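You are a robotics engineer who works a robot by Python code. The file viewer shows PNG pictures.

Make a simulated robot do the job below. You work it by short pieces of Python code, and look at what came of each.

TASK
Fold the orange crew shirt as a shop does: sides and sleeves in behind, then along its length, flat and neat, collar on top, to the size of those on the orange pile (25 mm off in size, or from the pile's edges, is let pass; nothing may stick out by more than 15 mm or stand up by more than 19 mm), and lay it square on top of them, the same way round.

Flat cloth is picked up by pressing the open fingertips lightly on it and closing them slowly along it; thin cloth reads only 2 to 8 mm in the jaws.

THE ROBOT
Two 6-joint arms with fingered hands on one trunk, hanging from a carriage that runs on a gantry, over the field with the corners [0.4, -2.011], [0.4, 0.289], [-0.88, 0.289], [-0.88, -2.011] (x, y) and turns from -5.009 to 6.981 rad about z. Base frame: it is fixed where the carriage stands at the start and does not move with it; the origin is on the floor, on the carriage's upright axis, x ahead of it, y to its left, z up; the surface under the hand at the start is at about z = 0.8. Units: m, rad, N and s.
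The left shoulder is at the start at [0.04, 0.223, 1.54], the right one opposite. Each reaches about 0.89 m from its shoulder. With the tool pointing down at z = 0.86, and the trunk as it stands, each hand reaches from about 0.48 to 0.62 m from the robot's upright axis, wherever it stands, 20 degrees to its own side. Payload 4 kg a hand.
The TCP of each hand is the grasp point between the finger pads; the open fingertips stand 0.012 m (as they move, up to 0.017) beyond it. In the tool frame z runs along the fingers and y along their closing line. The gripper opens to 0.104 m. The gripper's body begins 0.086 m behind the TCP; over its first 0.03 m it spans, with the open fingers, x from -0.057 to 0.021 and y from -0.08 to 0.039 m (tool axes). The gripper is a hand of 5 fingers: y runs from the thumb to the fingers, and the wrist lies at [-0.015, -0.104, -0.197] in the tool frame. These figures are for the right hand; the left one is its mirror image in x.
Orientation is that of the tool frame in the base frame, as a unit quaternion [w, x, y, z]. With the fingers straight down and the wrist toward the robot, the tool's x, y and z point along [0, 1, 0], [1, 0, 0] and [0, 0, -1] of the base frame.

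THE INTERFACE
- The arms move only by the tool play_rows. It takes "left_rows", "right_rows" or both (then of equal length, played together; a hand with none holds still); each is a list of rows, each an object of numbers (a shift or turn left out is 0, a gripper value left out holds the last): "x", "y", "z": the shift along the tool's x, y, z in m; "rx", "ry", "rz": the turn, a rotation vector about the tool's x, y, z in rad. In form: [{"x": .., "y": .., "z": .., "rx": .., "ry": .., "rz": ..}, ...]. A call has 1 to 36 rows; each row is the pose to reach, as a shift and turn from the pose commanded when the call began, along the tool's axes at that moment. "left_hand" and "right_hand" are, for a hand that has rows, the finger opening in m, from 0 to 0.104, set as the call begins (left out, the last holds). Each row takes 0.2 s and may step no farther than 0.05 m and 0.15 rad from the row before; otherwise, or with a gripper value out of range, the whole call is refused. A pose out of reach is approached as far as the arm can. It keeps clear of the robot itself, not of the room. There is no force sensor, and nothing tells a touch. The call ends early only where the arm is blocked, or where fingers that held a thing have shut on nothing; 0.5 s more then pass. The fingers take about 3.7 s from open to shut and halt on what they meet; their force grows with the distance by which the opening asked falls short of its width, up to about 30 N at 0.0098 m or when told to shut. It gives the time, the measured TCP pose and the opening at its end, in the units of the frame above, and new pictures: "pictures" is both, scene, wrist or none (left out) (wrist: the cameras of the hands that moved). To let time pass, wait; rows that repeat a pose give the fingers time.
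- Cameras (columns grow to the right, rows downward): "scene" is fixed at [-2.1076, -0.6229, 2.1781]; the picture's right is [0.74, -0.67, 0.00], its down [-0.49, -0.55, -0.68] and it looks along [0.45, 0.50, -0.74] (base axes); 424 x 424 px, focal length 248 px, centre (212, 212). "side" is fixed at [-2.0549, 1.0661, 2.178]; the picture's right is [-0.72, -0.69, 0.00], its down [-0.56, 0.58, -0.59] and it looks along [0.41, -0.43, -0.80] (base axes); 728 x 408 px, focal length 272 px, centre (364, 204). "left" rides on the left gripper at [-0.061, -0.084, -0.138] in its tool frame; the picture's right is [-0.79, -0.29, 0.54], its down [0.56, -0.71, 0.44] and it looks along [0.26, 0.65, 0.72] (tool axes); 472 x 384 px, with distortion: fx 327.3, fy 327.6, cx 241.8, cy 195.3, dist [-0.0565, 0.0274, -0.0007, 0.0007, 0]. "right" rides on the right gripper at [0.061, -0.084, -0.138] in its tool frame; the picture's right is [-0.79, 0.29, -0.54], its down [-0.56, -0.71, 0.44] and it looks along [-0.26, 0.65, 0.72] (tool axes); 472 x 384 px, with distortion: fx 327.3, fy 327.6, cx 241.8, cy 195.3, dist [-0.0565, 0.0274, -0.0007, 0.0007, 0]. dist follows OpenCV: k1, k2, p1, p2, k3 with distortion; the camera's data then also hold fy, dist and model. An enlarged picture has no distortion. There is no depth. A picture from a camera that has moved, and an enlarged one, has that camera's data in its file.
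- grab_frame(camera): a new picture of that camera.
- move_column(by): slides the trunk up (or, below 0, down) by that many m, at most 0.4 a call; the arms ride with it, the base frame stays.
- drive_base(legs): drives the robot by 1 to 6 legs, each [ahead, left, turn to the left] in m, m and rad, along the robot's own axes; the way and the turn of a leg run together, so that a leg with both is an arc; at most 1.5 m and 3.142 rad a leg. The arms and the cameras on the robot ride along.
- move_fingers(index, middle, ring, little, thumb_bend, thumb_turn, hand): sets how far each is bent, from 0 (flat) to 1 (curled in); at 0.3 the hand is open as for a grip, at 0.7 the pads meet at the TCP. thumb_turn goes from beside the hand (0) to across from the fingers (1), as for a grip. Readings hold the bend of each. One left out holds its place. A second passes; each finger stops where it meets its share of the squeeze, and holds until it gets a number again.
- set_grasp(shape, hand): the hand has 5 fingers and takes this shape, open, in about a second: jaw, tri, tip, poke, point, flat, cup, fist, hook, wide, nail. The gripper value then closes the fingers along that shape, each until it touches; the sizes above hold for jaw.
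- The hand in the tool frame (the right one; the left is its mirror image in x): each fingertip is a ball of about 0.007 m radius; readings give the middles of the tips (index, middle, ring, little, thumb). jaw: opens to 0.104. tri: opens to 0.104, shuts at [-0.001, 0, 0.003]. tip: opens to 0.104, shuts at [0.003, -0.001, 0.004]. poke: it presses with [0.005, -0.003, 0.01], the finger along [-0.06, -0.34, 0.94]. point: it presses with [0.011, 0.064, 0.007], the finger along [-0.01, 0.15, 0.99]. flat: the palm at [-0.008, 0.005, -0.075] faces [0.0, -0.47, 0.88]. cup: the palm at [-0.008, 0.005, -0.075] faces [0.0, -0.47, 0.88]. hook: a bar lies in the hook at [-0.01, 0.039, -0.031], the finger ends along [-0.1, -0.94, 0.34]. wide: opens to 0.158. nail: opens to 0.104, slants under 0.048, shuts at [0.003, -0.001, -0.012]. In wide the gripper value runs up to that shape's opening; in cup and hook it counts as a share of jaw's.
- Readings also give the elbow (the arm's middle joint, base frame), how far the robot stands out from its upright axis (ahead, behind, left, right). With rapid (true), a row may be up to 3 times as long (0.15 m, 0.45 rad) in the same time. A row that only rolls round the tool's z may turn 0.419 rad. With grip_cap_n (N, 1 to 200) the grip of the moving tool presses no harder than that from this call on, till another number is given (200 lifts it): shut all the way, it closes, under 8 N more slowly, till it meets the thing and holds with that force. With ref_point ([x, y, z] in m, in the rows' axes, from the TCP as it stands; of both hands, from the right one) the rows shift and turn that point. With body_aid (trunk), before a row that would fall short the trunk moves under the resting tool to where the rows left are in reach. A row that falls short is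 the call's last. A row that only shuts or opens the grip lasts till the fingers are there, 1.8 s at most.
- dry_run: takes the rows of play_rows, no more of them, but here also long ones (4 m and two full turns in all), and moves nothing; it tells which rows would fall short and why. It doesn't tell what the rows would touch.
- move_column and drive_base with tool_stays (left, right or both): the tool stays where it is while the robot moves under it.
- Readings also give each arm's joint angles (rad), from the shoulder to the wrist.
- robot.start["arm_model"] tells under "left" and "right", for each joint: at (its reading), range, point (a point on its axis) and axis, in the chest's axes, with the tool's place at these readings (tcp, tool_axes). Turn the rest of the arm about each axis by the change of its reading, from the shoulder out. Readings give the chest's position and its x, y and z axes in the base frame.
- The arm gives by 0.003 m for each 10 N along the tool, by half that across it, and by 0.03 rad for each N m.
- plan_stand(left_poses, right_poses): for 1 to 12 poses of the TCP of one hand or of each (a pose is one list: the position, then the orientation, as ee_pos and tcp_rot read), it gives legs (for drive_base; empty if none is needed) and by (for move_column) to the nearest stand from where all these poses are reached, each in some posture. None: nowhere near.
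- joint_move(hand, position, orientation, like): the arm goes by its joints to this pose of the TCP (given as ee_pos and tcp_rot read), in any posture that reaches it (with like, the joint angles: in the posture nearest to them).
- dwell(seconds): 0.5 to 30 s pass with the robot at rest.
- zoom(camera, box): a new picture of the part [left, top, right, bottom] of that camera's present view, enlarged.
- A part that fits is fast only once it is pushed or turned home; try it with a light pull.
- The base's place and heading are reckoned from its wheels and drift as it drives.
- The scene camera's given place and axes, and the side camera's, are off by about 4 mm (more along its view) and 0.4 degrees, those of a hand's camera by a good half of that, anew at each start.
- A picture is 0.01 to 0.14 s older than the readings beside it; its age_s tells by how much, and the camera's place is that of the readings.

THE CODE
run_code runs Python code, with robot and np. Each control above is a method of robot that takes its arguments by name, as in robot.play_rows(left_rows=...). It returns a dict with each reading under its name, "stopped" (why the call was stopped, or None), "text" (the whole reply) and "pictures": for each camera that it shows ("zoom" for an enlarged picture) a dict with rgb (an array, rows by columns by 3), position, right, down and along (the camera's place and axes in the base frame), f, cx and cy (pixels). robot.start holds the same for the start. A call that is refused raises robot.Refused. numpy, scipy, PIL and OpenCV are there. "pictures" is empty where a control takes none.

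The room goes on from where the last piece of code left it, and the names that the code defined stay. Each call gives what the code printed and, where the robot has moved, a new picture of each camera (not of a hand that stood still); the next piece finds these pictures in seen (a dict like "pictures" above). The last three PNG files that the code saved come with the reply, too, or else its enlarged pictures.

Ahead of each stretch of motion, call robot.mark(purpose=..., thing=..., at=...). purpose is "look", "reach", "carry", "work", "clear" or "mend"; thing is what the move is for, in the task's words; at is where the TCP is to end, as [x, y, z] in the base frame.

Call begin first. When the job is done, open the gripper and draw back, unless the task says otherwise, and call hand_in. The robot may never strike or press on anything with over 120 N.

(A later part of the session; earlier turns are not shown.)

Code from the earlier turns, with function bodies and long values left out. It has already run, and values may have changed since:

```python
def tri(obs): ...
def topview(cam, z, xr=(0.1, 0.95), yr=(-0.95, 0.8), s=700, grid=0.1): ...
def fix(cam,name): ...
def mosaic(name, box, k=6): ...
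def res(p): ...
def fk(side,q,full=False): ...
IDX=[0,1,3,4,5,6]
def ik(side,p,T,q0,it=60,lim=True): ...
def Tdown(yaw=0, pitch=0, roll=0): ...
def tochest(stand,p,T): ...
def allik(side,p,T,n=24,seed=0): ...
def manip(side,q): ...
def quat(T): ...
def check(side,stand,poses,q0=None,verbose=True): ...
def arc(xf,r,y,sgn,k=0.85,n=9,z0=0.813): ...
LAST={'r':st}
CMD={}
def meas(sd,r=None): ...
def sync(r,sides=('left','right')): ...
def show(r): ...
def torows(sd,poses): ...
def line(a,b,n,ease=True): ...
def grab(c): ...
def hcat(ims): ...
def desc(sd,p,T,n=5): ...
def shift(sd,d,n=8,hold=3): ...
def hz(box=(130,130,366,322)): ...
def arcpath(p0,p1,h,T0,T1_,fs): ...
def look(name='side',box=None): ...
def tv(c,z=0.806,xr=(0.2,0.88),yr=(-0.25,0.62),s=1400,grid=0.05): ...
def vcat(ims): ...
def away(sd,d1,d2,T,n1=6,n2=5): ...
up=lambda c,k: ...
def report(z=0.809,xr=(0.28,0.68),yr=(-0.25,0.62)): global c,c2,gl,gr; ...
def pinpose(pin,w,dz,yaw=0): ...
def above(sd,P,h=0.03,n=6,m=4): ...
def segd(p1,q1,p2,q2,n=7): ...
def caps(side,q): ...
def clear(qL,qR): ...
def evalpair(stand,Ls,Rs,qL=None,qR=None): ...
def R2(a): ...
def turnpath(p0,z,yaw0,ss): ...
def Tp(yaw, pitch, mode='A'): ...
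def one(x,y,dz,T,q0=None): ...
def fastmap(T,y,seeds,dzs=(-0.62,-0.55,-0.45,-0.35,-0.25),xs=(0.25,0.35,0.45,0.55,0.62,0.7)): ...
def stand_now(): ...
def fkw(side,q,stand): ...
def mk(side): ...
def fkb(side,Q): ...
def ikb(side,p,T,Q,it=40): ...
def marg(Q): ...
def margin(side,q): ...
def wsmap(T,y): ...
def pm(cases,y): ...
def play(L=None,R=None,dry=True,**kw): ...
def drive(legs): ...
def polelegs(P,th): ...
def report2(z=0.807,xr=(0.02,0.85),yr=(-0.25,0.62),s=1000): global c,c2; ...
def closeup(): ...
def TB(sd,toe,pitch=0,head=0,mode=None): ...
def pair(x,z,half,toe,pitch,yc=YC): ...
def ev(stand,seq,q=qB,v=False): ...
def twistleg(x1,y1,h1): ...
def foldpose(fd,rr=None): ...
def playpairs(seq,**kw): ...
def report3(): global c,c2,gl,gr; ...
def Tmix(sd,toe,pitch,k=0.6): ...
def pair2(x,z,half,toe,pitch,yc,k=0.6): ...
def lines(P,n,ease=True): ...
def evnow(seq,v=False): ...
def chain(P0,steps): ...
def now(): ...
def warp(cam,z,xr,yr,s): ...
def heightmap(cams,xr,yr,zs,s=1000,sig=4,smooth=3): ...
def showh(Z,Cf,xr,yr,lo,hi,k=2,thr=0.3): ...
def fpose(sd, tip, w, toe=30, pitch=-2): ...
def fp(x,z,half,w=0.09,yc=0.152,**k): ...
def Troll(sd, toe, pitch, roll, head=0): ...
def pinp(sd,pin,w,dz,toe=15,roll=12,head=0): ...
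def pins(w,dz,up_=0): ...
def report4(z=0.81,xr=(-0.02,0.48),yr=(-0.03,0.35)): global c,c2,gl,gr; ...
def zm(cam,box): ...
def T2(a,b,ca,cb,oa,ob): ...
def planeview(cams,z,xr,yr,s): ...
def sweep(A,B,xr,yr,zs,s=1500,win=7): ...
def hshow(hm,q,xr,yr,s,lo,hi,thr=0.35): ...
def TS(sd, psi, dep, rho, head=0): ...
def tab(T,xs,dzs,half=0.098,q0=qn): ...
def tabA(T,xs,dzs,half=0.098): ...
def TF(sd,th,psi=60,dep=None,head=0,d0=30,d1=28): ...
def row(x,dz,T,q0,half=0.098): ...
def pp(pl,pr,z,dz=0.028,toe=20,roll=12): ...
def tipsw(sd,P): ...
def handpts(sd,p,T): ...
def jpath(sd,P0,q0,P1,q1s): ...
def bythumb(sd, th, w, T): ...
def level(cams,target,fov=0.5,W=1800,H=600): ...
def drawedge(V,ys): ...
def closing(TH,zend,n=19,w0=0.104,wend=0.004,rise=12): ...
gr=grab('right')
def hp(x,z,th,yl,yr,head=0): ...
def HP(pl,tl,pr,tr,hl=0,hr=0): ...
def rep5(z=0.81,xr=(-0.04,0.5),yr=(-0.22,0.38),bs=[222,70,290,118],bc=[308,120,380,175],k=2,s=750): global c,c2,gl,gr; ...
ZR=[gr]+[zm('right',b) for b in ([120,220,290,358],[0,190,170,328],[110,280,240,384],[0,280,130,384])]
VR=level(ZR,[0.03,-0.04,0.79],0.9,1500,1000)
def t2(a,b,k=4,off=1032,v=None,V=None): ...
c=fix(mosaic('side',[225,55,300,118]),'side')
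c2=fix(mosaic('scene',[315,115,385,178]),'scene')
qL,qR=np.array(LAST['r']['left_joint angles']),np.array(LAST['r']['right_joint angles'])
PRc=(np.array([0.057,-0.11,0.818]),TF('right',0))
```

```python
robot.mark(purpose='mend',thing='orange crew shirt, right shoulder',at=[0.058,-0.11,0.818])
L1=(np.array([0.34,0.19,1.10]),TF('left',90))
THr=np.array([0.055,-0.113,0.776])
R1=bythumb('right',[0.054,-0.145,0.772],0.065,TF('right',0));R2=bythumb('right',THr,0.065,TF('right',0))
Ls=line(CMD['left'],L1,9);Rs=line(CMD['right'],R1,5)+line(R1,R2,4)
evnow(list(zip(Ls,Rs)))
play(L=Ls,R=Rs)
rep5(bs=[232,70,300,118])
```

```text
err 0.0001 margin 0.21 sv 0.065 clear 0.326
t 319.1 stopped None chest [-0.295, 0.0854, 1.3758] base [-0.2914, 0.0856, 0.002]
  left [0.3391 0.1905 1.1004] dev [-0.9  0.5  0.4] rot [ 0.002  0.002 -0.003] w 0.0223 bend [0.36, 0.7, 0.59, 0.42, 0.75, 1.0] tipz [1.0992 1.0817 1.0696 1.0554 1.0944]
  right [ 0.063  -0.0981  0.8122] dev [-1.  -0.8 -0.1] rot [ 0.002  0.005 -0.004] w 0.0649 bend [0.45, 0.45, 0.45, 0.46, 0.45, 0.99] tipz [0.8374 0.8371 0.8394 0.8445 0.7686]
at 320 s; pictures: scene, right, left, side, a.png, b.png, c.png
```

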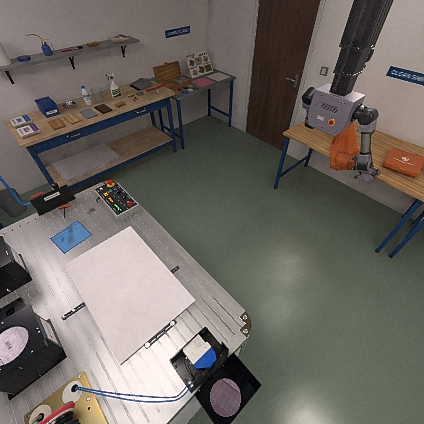

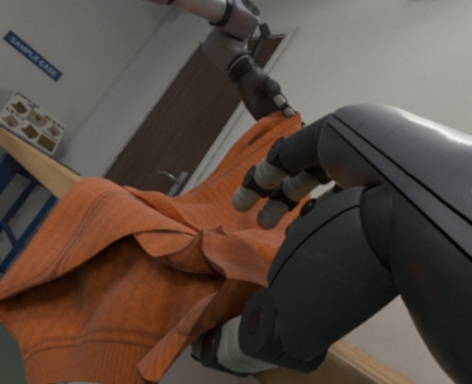

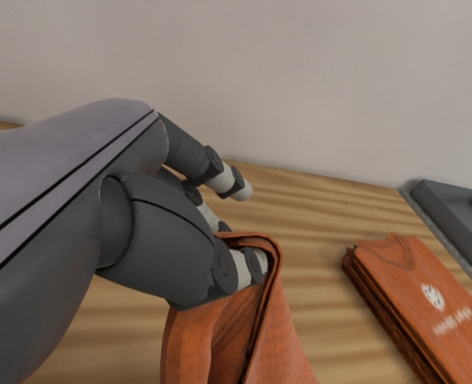

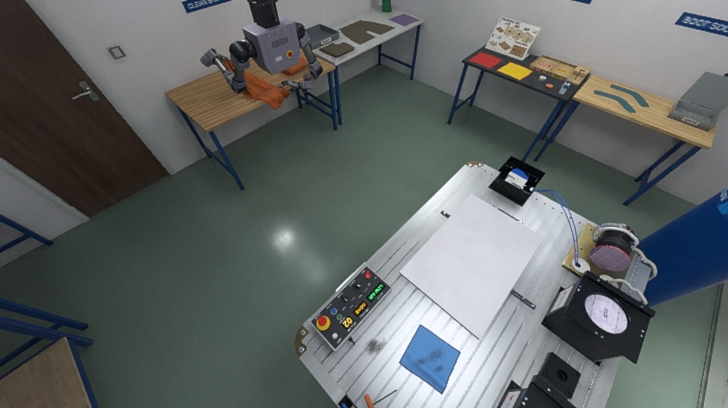

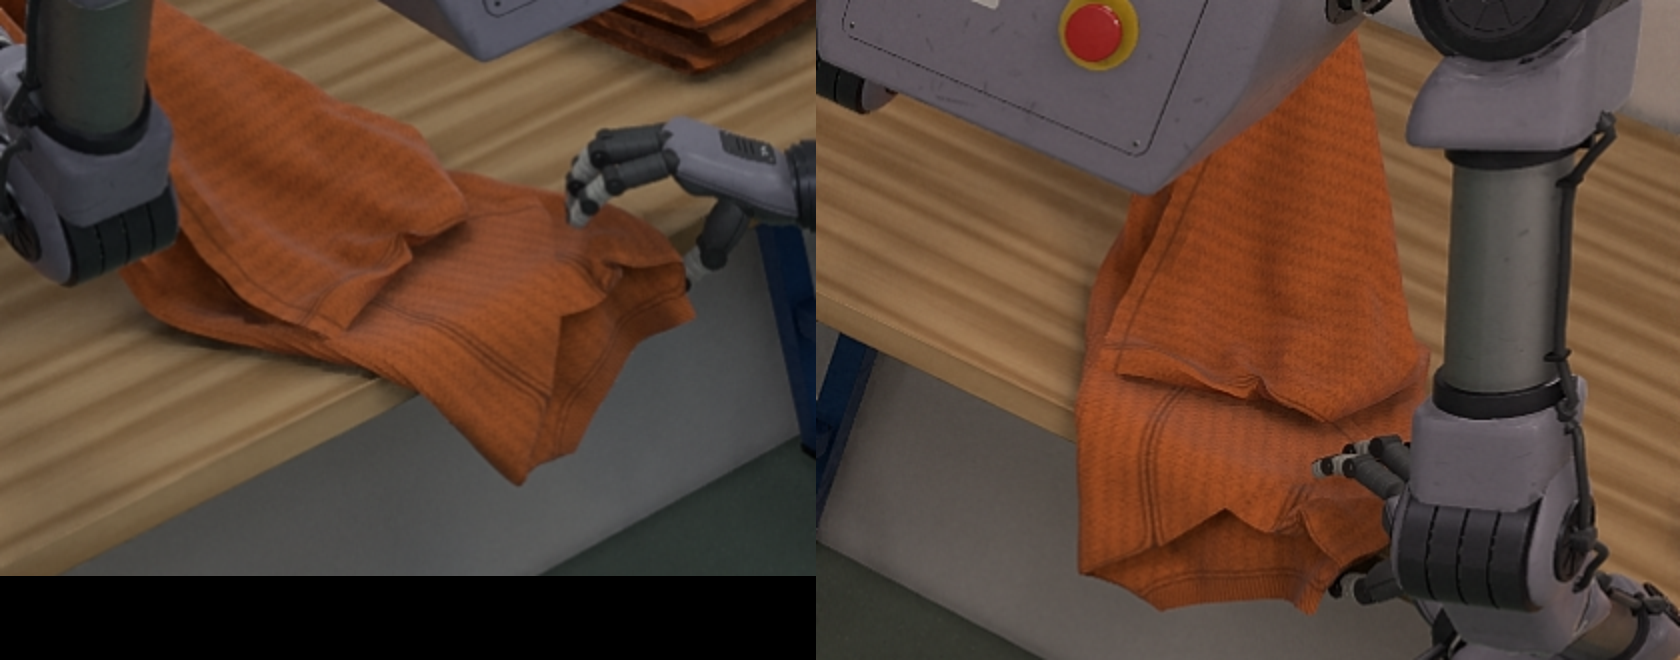

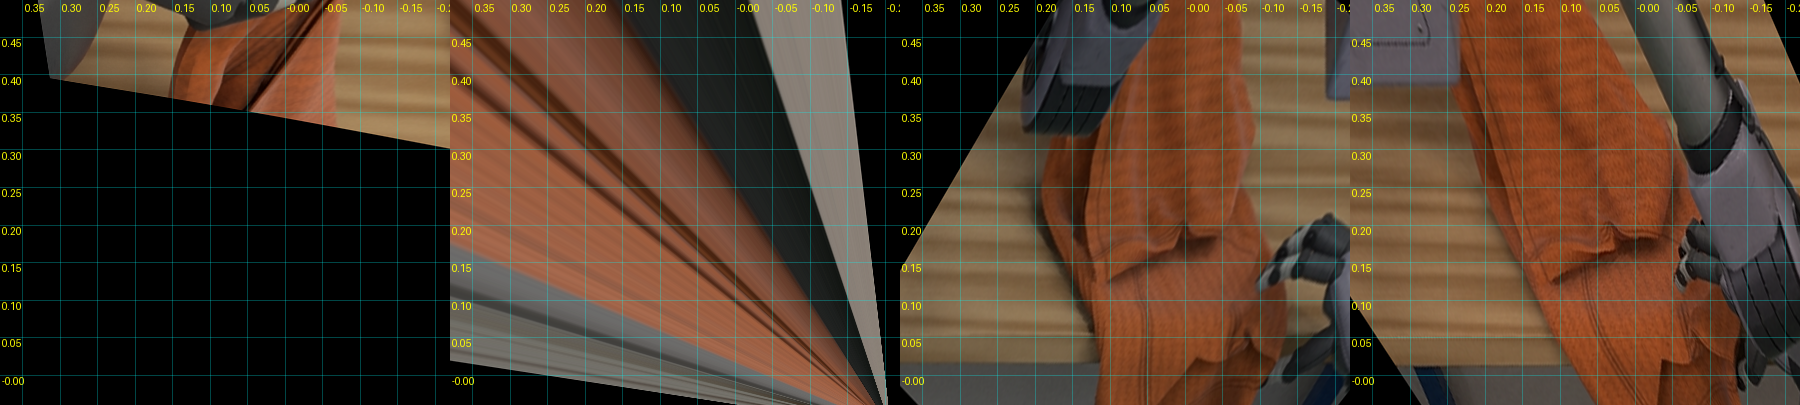

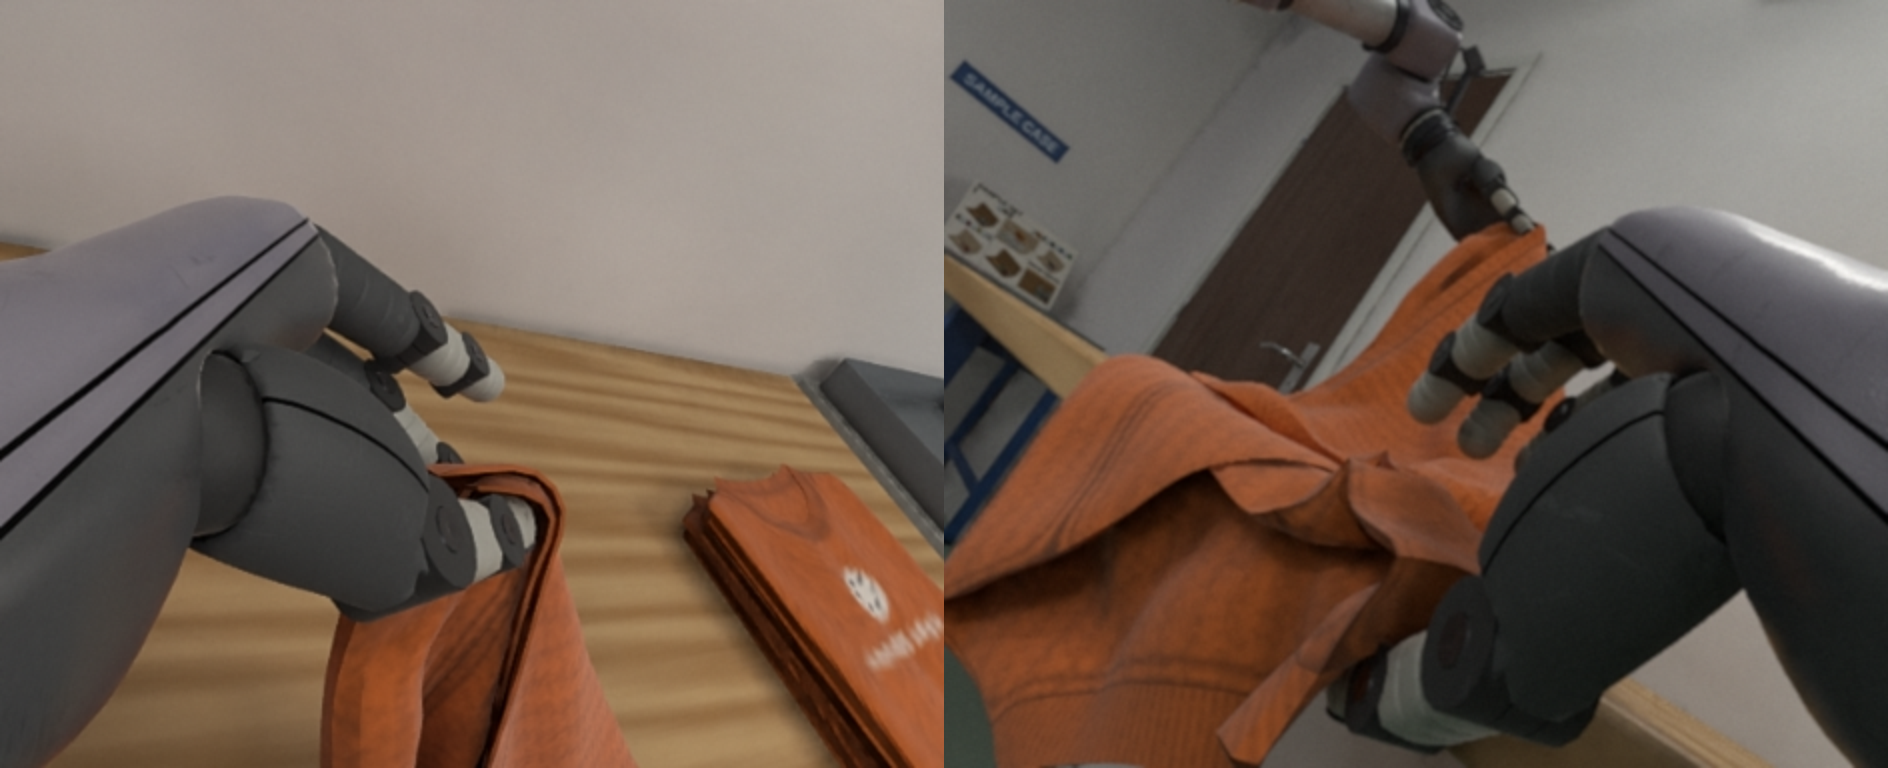

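```python
def closing1(sd,th,zend,w0,n,rise,T=None,wend=0.004):
    out=[];T=TF(sd,0) if T is None else T
    for i in range(1,n+1):
        w=max(wend,w0-0.028*max(0,0.2*i-0.05));s=min(1,i/rise);s=s*s*(3-2*s)
        out.append(bythumb(sd,[th[0],th[1],th[2]+(zend-th[2])*s],w,T))
    return out
robot.mark(purpose='mend',thing='orange crew shirt, right shoulder',at=[0.056,-0.111,0.812])
play(R=closing1('right',THr,0.803,0.065,13,9),rh=0.0,grip_cap_n=20)
gr=grab('right');c2=fix(mosaic('scene',[326,140,366,176]),'scene');c=fix(mosaic('side',[255,80,298,115]),'side');hcat([up(gr,2),up(c,2),up(c2,2)]).save('c.png')
```

```text
t 322.7 stopped None chest [-0.2948, 0.0854, 1.3758] base [-0.2914, 0.0856, 0.002]
  left [0.3391 0.1904 1.1006] dev [-0.9  0.4  0.6] rot [0.002 0.    0.   ] w 0.0223 bend [0.36, 0.7, 0.59, 0.42, 0.75, 1.0] tipz [1.0994 1.0819 1.0698 1.0557 1.0946]
  right [ 0.0562 -0.1111  0.8134] dev [-0.2 -0.6  0.5] rot [ 0.006  0.002 -0.005] w 0.0 bend [0.7, 0.7, 0.71, 0.72, 0.7, 1.0] tipz [0.8067 0.8074 0.8077 0.8133 0.7935]
at 323 s; pictures: scene, right, side, c.png
```

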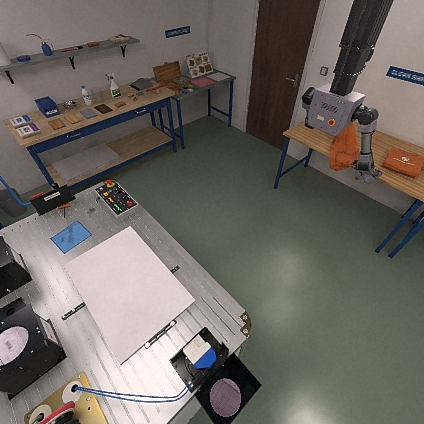

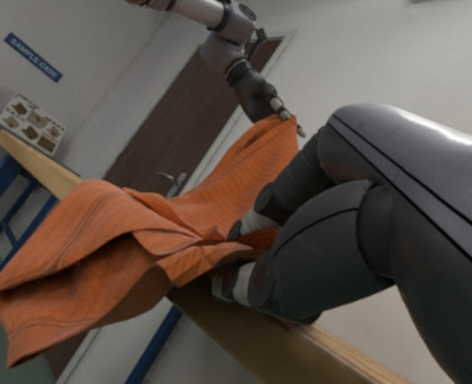

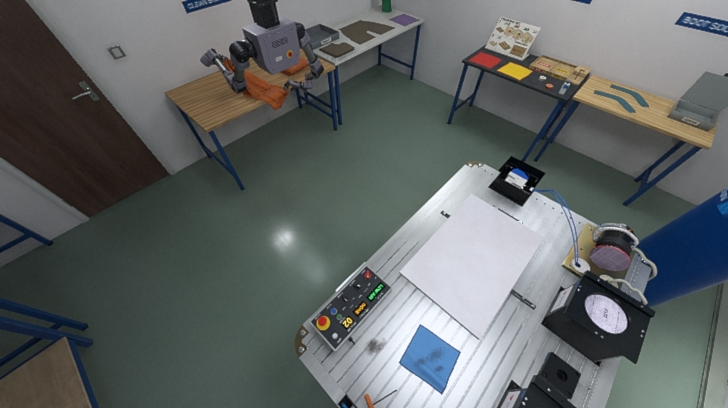

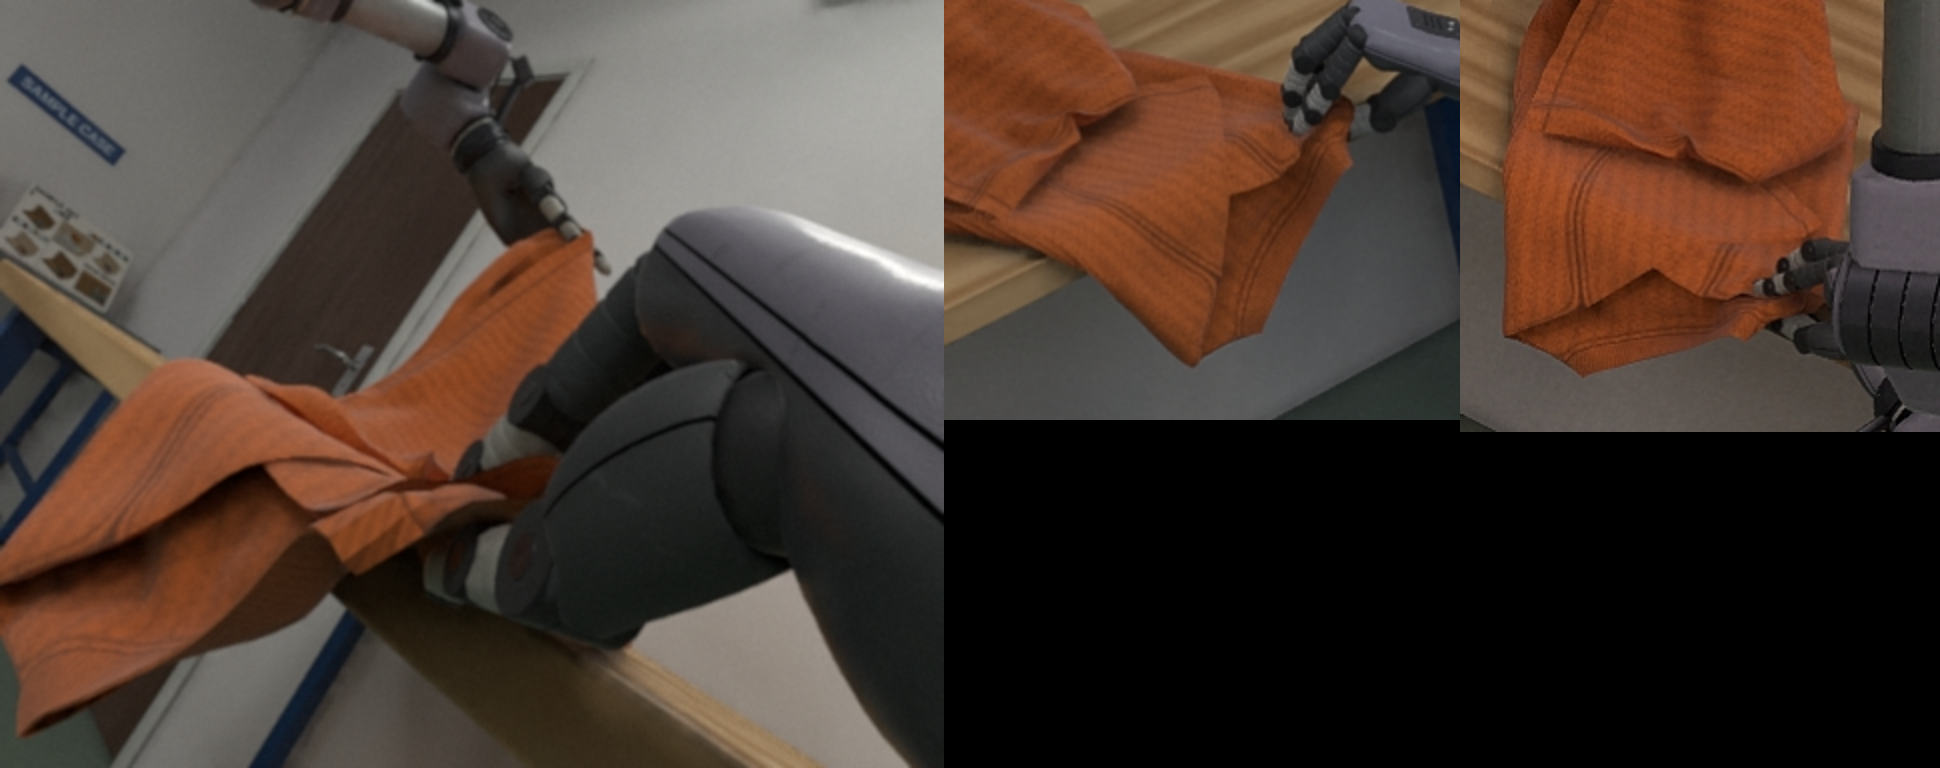

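```python
qL,qR=np.array(LAST['r']['left_joint angles']),np.array(LAST['r']['right_joint angles'])
for st in [(0.02,0.05,-0.25,1.3757),(0.0,0.1,-0.45,1.3757),(0.05,0.08,-0.4,1.3757),(0.05,0.0,0,1.3757)]:
    o=check('right',st,[CMD['right']],qR,False)[0];print(st,'R e%.3f m%.2f s%.3f'%o[:3],o[3][IDX].round(2),o[4].round(2))
    for p,th in [((0.5,0.2,1.05),95),((0.64,0.12,0.92),120),((0.675,0.10,0.83),140),((0.675,0.10,0.822),160)]:
        o=check('left',st,[(np.array(p),TF('left',th))],qL,False)[0];print('    ',p,th,'e%.3f m%.2f s%.3f'%o[:3],o[3][IDX].round(2))
```

```text
(0.02, 0.05, -0.25, 1.3757) R e0.000 m0.48 s0.100 [-0.64  0.39  1.41  2.23 -1.53 -2.37] [-0.19 -0.26  1.1 ]
     (0.5, 0.2, 1.05) 95 e0.000 m0.25 s0.068 [-0.44  0.87  2.26  0.92 -0.5   1.12]
     (0.64, 0.12, 0.92) 120 e0.000 m0.37 s0.117 [ 0.21  0.18  1.56  0.65 -1.06  0.9 ]
     (0.675, 0.1, 0.83) 140 e0.000 m0.34 s0.080 [ 0.5   0.08  0.96  0.53 -1.03  0.93]
     (0.675, 0.1, 0.822) 160 e0.000 m0.41 s0.020 [ 0.81  0.07  0.44  0.47 -1.11  1.  ]
(0.0, 0.1, -0.45, 1.3757) R e0.000 m0.34 s0.096 [-0.41  0.4   1.34  2.11 -1.67 -2.18] [-0.21 -0.2   1.07]
     (0.5, 0.2, 1.05) 95 e0.000 m0.33 s0.012 [-0.71  1.01  2.19  0.02 -0.2   2.06]
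     (0.64, 0.12, 0.92) 120 e0.000 m0.50 s0.111 [ 0.1   0.31  1.64  0.63 -0.94  1.12]
     (0.675, 0.1, 0.83) 140 e0.000 m0.43 s0.090 [ 0.39  0.21  1.09  0.56 -0.99  1.11]
     (0.675, 0.1, 0.822) 160 e0.000 m0.50 s0.052 [ 0.63  0.2   0.74  0.54 -1.19  1.17]
(0.05, 0.08, -0.4, 1.3757) R e0.000 m0.36 s0.098 [-0.56  0.44  1.37  2.17 -1.65 -2.31] [-0.18 -0.22  1.09]
     (0.5, 0.2, 1.05) 95 e0.008 m0.31 s0.000 [-0.81  1.01  2.2  -0.3  -0.14  2.32]
     (0.64, 0.12, 0.92) 120 e0.000 m0.47 s0.115 [-0.01  0.29  1.78  0.61 -0.97  1.12]
     (0.675, 0.1, 0.83) 140 e0.000 m0.36 s0.111 [ 0.25  0.17  1.3   0.53 -1.05  1.13]
     (0.675, 0.1, 0.822) 160 e0.000 m0.40 s0.091 [ 0.43  0.17  1.07  0.51 -1.3   1.24]
(0.05, 0.0, 0, 1.3757) R e0.000 m0.33 s0.097 [-0.83  0.28  1.37  2.35 -1.46 -2.64] [-0.13 -0.32  1.13]
     (0.5, 0.2, 1.05) 95 e0.000 m0.34 s0.090 [-0.14  0.58  2.18  1.17 -0.96  0.71]
     (0.64, 0.12, 0.92) 120 e0.000 m0.19 s0.119 [ 0.33 -0.01  1.44  0.62 -1.19  0.67]
     (0.675, 0.1, 0.83) 140 e0.000 m0.23 s0.057 [ 0.63 -0.07  0.75  0.47 -1.02  0.74]
     (0.675, 0.1, 0.822) 160 e0.020 m0.00 s0.025 [ 1.02 -0.09  0.03  0.4  -0.96  0.85]
at 323 s; pictures: none, as the robot has not moved
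```

```python
def drive2(legs,stay):
    r=robot.drive_base(legs=[[float(v) for v in l] for l in legs],tool_stays=stay);show(r);sync(r)
    if r['stopped']:print(r['text'])
    return r
robot.mark(purpose='mend',thing='orange crew shirt, hem half',at=[0.62,0.13,0.94])
drive2([[0.16,-0.01,0]],'right')
drive2([twistleg(0.03,0.05,-0.25)],'both')
L1=(np.array([0.61,0.135,0.95]),TF('left',118))
Ls=line(CMD['left'],L1,8);evnow([(l,CMD['right']) for l in Ls]);play(L=Ls)
rep5(xr=(-0.04,0.76),yr=(-0.25,0.35),bs=[215,50,300,118],bc=[315,100,400,178],k=2,s=750)
```

```text
t 327.1 stopped None chest [-0.1373, 0.076, 1.3758] base [-0.1349, 0.0744, 0.0]
  left [0.4965 0.1814 1.1006] dev [156.5  -8.6   0.6] rot [0.002 0.    0.   ] w 0.0223 bend [0.36, 0.7, 0.59, 0.42, 0.75, 1.0] tipz [1.0994 1.0819 1.0698 1.0557 1.0946]
  right [ 0.0539 -0.1109  0.8136] dev [-2.5 -0.4  0.7] rot [ 0.003 -0.003 -0.003] w 0.0 bend [0.7, 0.7, 0.71, 0.72, 0.7, 1.0] tipz [0.8069 0.8076 0.808  0.8137 0.795 ]
Traceback (most recent call last):
  File "code97", line 7, in <module>
    drive2([twistleg(0.03,0.05,-0.25)],'both')
            ~~~~~~~~^^^^^^^^^^^^^^^^^
  File "code46", line 6, in twistleg
    x,y,h,_=stand_now();th=h1-h;d=R2(-h)@np.array([x1-x,y1-y])
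                                  ~~^^^^
TypeError: 'tuple' object is not callable
at 328 s; pictures: scene, left, side
```

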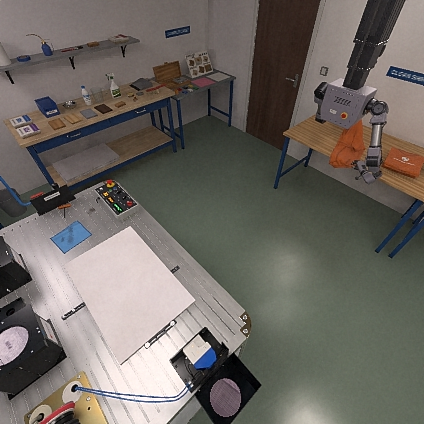

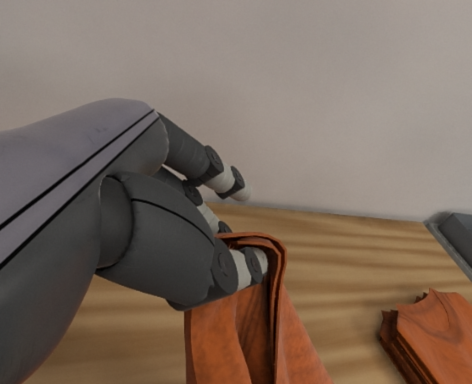

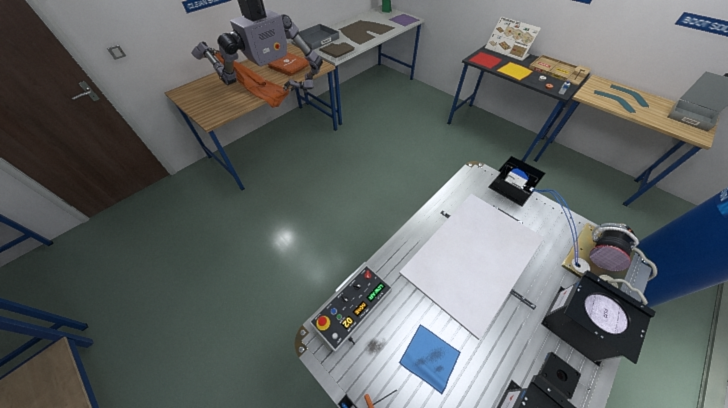

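```python
def R2(a):return np.array([[np.cos(a),-np.sin(a)],[np.sin(a),np.cos(a)]])
drive2([twistleg(0.03,0.05,-0.25)],'both')
PL=(np.array([0.61,0.135,0.95]),TF('left',118))
Ls=line(CMD['left'],PL,8);evnow([(l,CMD['right']) for l in Ls]);play(L=Ls)
rep5(xr=(-0.04,0.76),yr=(-0.25,0.35),bs=[215,50,300,118],bc=[315,100,400,178],k=2,s=750)
```

```text
t 331.9 stopped None chest [0.0295, 0.0504, 1.3758] base [0.0269, 0.0522, -0.256]
  left [0.4953 0.1817 1.1005] dev [-1.2  0.3 -0.1] rot [-0.002  0.002  0.001] w 0.0223 bend [0.36, 0.7, 0.59, 0.42, 0.75, 1.0] tipz [1.0993 1.0818 1.0696 1.0555 1.0945]
  right [ 0.0533 -0.1105  0.8139] dev [-0.6  0.4  0.3] rot [-0.    -0.001 -0.005] w 0.0 bend [0.7, 0.7, 0.71, 0.72, 0.7, 1.0] tipz [0.8067 0.8079 0.8071 0.8141 0.7953]
err 0.0000 margin 0.16 sv 0.059 clear 0.326
t 334.7 stopped None chest [0.0294, 0.0506, 1.3758] base [0.0269, 0.0522, -0.256]
  left [0.6101 0.1351 0.9496] dev [ 0.1  0.1 -0.4] rot [-0.001  0.002  0.002] w 0.0223 bend [0.36, 0.7, 0.59, 0.42, 0.76, 1.0] tipz [0.9304 0.9303 0.9142 0.8949 0.9443]
  right [ 0.0533 -0.1103  0.8143] dev [0.  0.2 0.4] rot [0. 0. 0.] w 0.0 bend [0.7, 0.7, 0.71, 0.72, 0.7, 1.0] tipz [0.8071 0.8083 0.8086 0.8145 0.7957]
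at 335 s; pictures: scene, left, side, b.png, c.png
```

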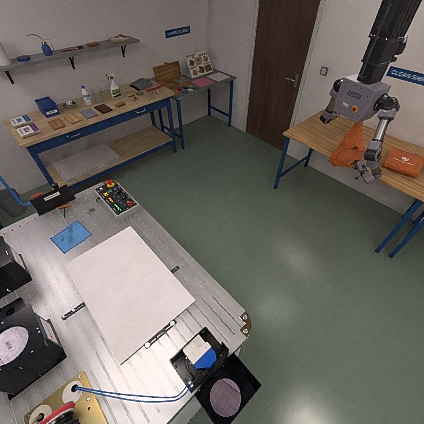

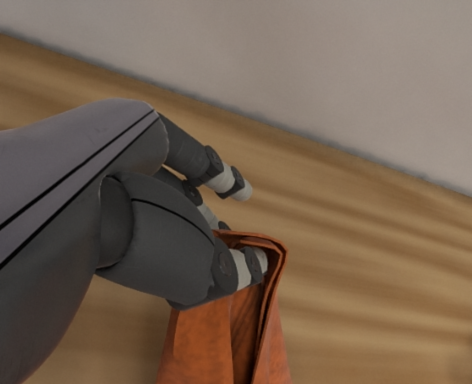

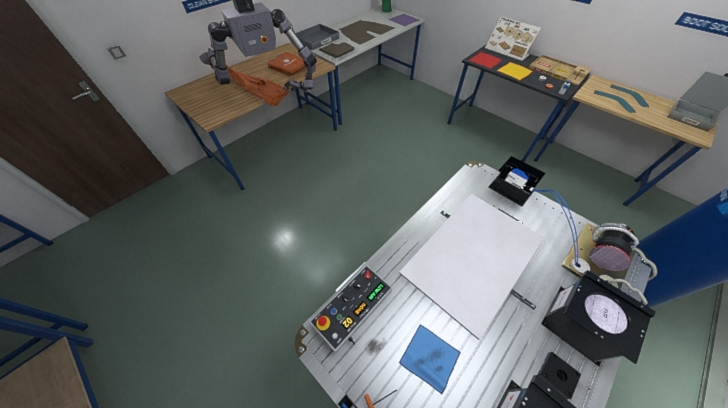

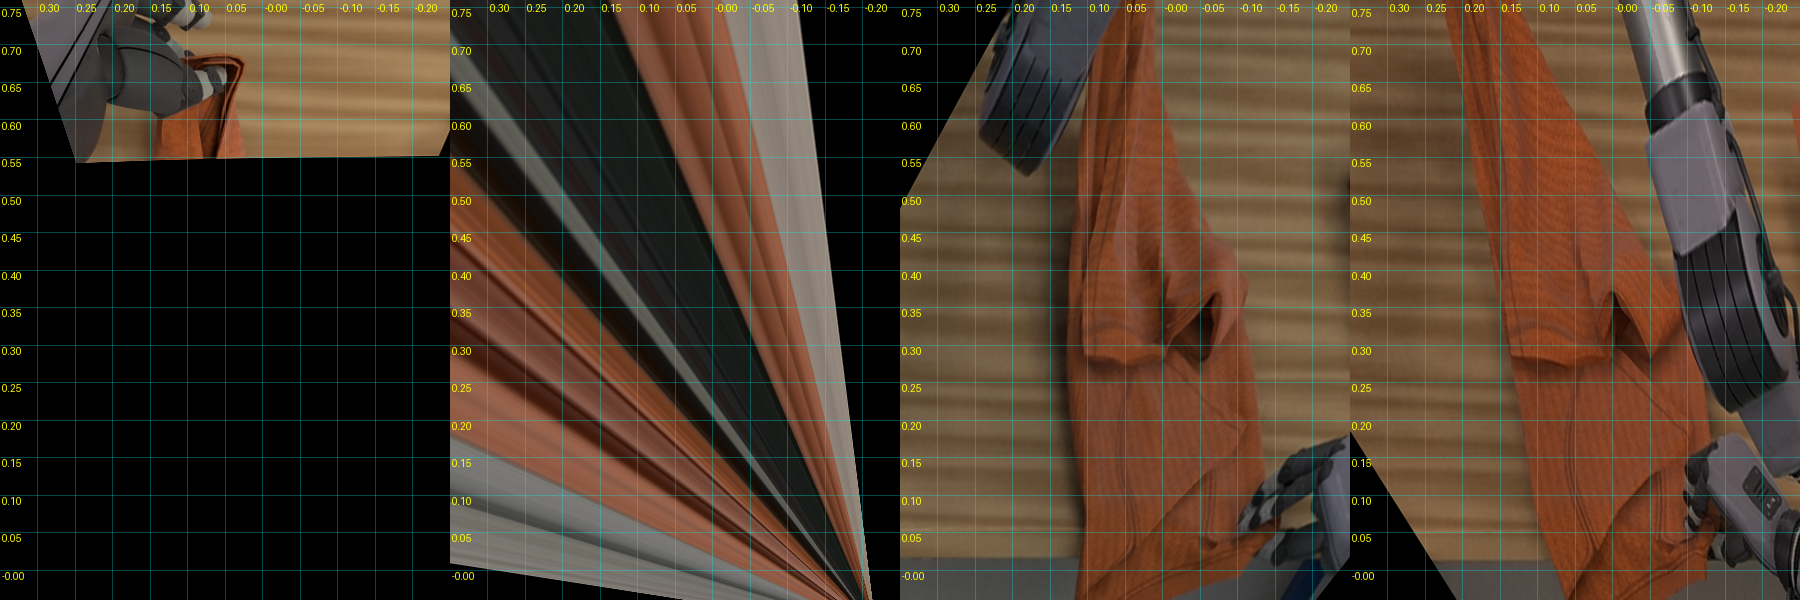

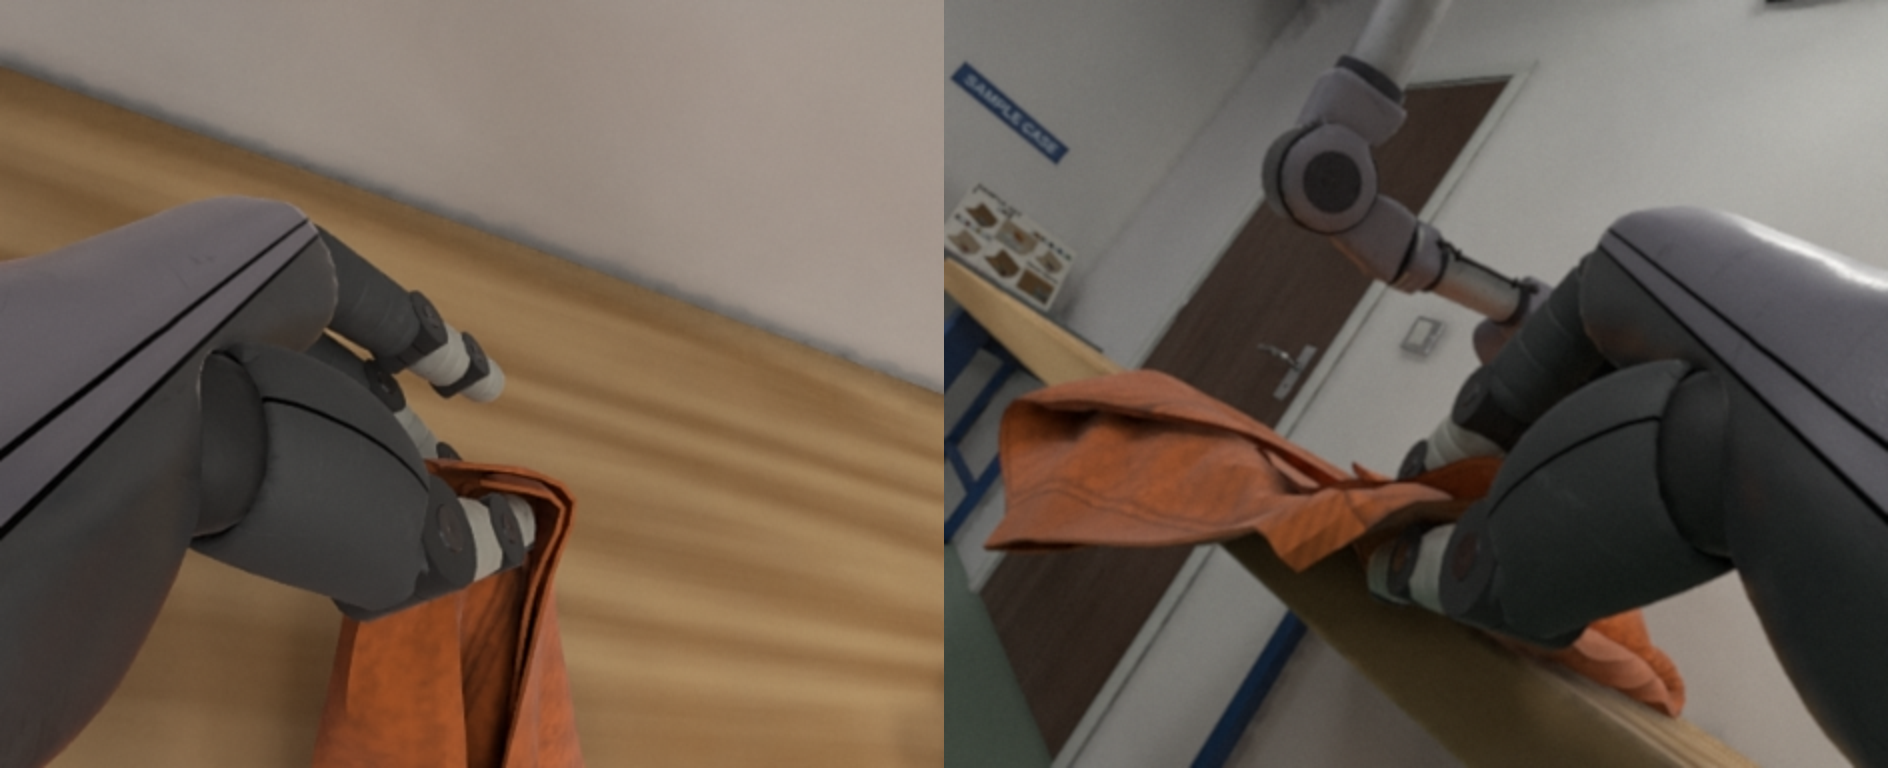

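```python
tp=np.array(LAST['r']['left_fingertips'])
open4=np.array([[-0.008,0.027,0.005],[0.01,0.027,0.005],[0.028,0.028,0],[0.049,0.028,-0.013],[0,-0.028,0.003]])
for th in(120,135,150,165):
    T=TF('left',th);print(th,((tp@T.T)[:,2]-0.007).round(3),((open4@T.T)[:,2]-0.007).round(3))
c=fix(mosaic('side',[222,62,290,112]),'side');c2=fix(mosaic('scene',[326,118,372,172]),'scene')
hcat([up(c,3),up(c2,3)]).save('a.png')
```

```text
120 [-0.02  -0.019 -0.035 -0.055 -0.005] [-0.014 -0.027 -0.039 -0.047  0.002]
135 [-0.03  -0.019 -0.035 -0.054 -0.005] [-0.02  -0.031 -0.039 -0.045  0.007]
150 [-0.038 -0.018 -0.033 -0.051 -0.005] [-0.025 -0.033 -0.038 -0.04   0.01 ]
165 [-0.046 -0.016 -0.029 -0.046 -0.005] [-0.03  -0.034 -0.036 -0.033  0.014]
at 335 s; pictures: none, as the robot has not moved
```

```python
PL=(np.array([0.664,0.10,0.846]),TF('left',162))
Ls=line(CMD['left'],PL,7);evnow([(l,CMD['right']) for l in Ls])
robot.mark(purpose='mend',thing='orange crew shirt, hem half',at=[0.664,0.10,0.846])
tipsmin=[round(float((p[2]+(tp@T.T)[:,2]).min()-0.007),3) for p,T in Ls];print(tipsmin)
Ls=[(p+[0,0,max(0,0.803-m)],T) for (p,T),m in zip(Ls,tipsmin)]
play(L=Ls)
def rep6(z=0.81,xr=(-0.04,0.8),yr=(-0.28,0.3),bs=[218,58,295,114],bc=[322,105,400,175],s=1100):
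    global c,c2
    c=fix(mosaic('side',bs),'side');c2=fix(mosaic('scene',bc),'scene')
    o=hcat([up(c,2),up(c2,2)]);o.thumbnail((1990,1990));o.save('a.png');hcat([topview(g,z,xr,yr,s,0.05) for g in(c,c2)]).save('b.png')
rep6()
```

```text
err 0.0001 margin 0.32 sv 0.068 clear 0.326
[0.885, 0.87, 0.853, 0.836, 0.82, 0.808, 0.799]
t 337.3 stopped None chest [0.0295, 0.0506, 1.3758] base [0.0269, 0.0522, -0.256]
  left [0.6637 0.1007 0.8502] dev [-0.3  0.7  0.2] rot [-0.004 -0.001 -0.002] w 0.0223 bend [0.36, 0.7, 0.59, 0.42, 0.76, 1.0] tipz [0.8058 0.8341 0.8199 0.8032 0.8448]
  right [ 0.0536 -0.1103  0.8143] dev [0.3 0.2 0.4] rot [ 0.001 -0.    -0.   ] w 0.0 bend [0.7, 0.7, 0.71, 0.72, 0.7, 1.0] tipz [0.8071 0.8083 0.8086 0.8145 0.7957]
at 338 s; pictures: scene, left, side, a.png, b.png
```

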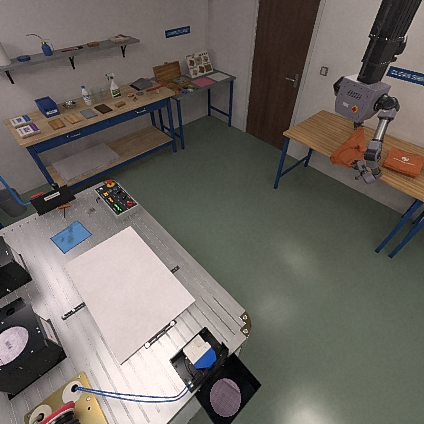

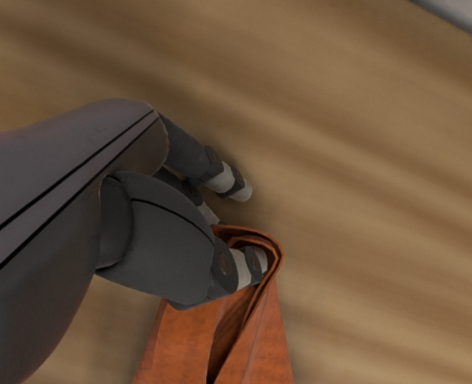

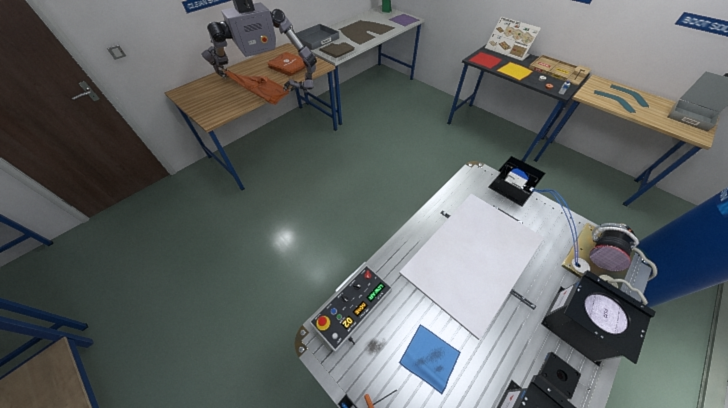

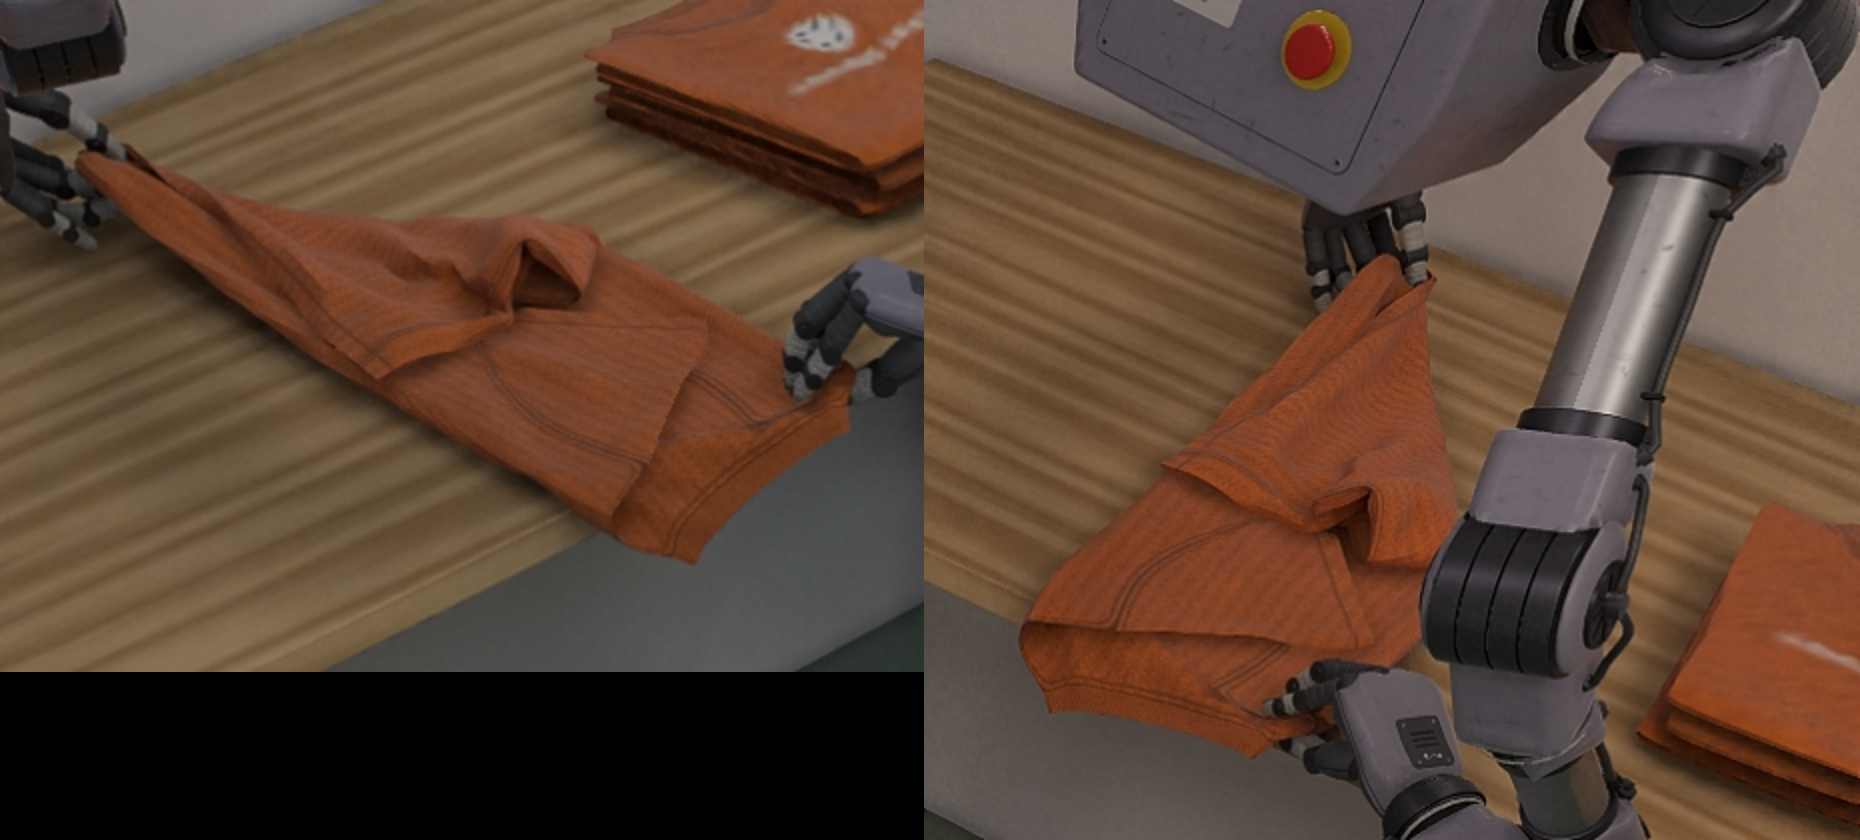

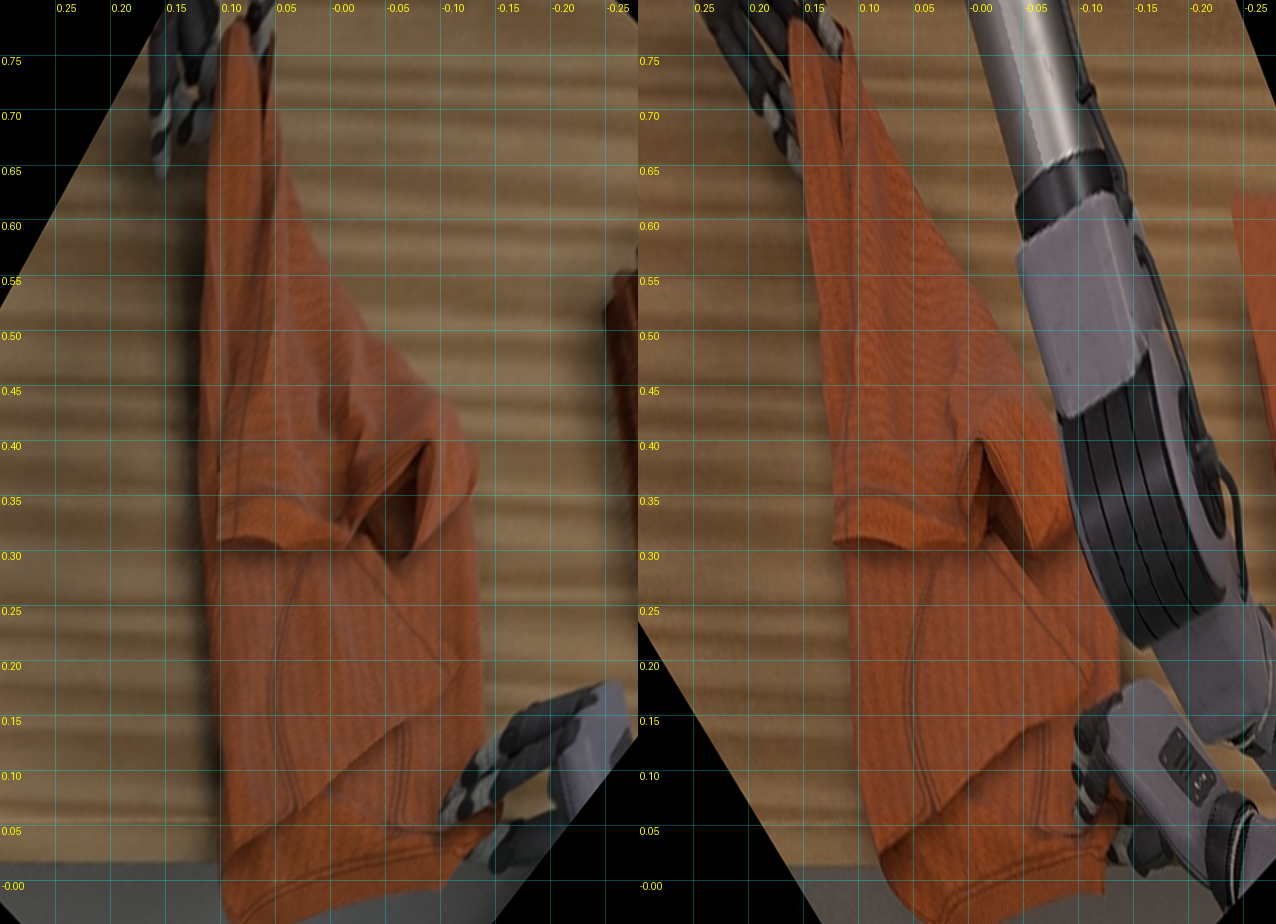

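```python
robot.mark(purpose='clear',thing='orange crew shirt',at=[0.64,0.2,0.92])
pL,TL=CMD['left'];pR,TR=CMD['right']
La=(pL+[0,0.002,-0.002],TL);Lb=(pL+[0.005,0.06,0.0],TL);Lc=(np.array([0.60,0.21,0.93]),TF('left',120))
Ra=(pR+[0,0,-0.004],TR);Rb=(pR+[-0.02,-0.06,-0.002],TR);Rc=(np.array([0.07,-0.24,0.92]),TF('right',25))
seq=chain(now(),[([La,Ra],6,False),([Lb,Rb],4,True),([Lc,Rc],7,True)]);evnow(seq)
playpairs(seq,lh=0.042,rh=0.055,grip_cap_n=200)
rep6()
```

```text
err 0.0001 margin 0.10 sv 0.065 clear 0.326
t 342.8 stopped None chest [0.0293, 0.0504, 1.3757] base [0.027, 0.0522, -0.256]
  left [0.5992 0.2096 0.93  ] dev [-0.8 -0.4  0. ] rot [0.001 0.002 0.002] w 0.0405 bend [0.53, 0.54, 0.54, 0.54, 0.55, 1.0] tipz [0.9162 0.9025 0.891  0.8818 0.9325]
  right [ 0.0698 -0.2395  0.9201] dev [-0.2  0.5  0.1] rot [0.001 0.004 0.003] w 0.0552 bend [0.49, 0.49, 0.49, 0.48, 0.49, 1.0] tipz [0.9372 0.932  0.9259 0.9264 0.8865]
at 343 s; pictures: scene, right, left, side, a.png, b.png
```

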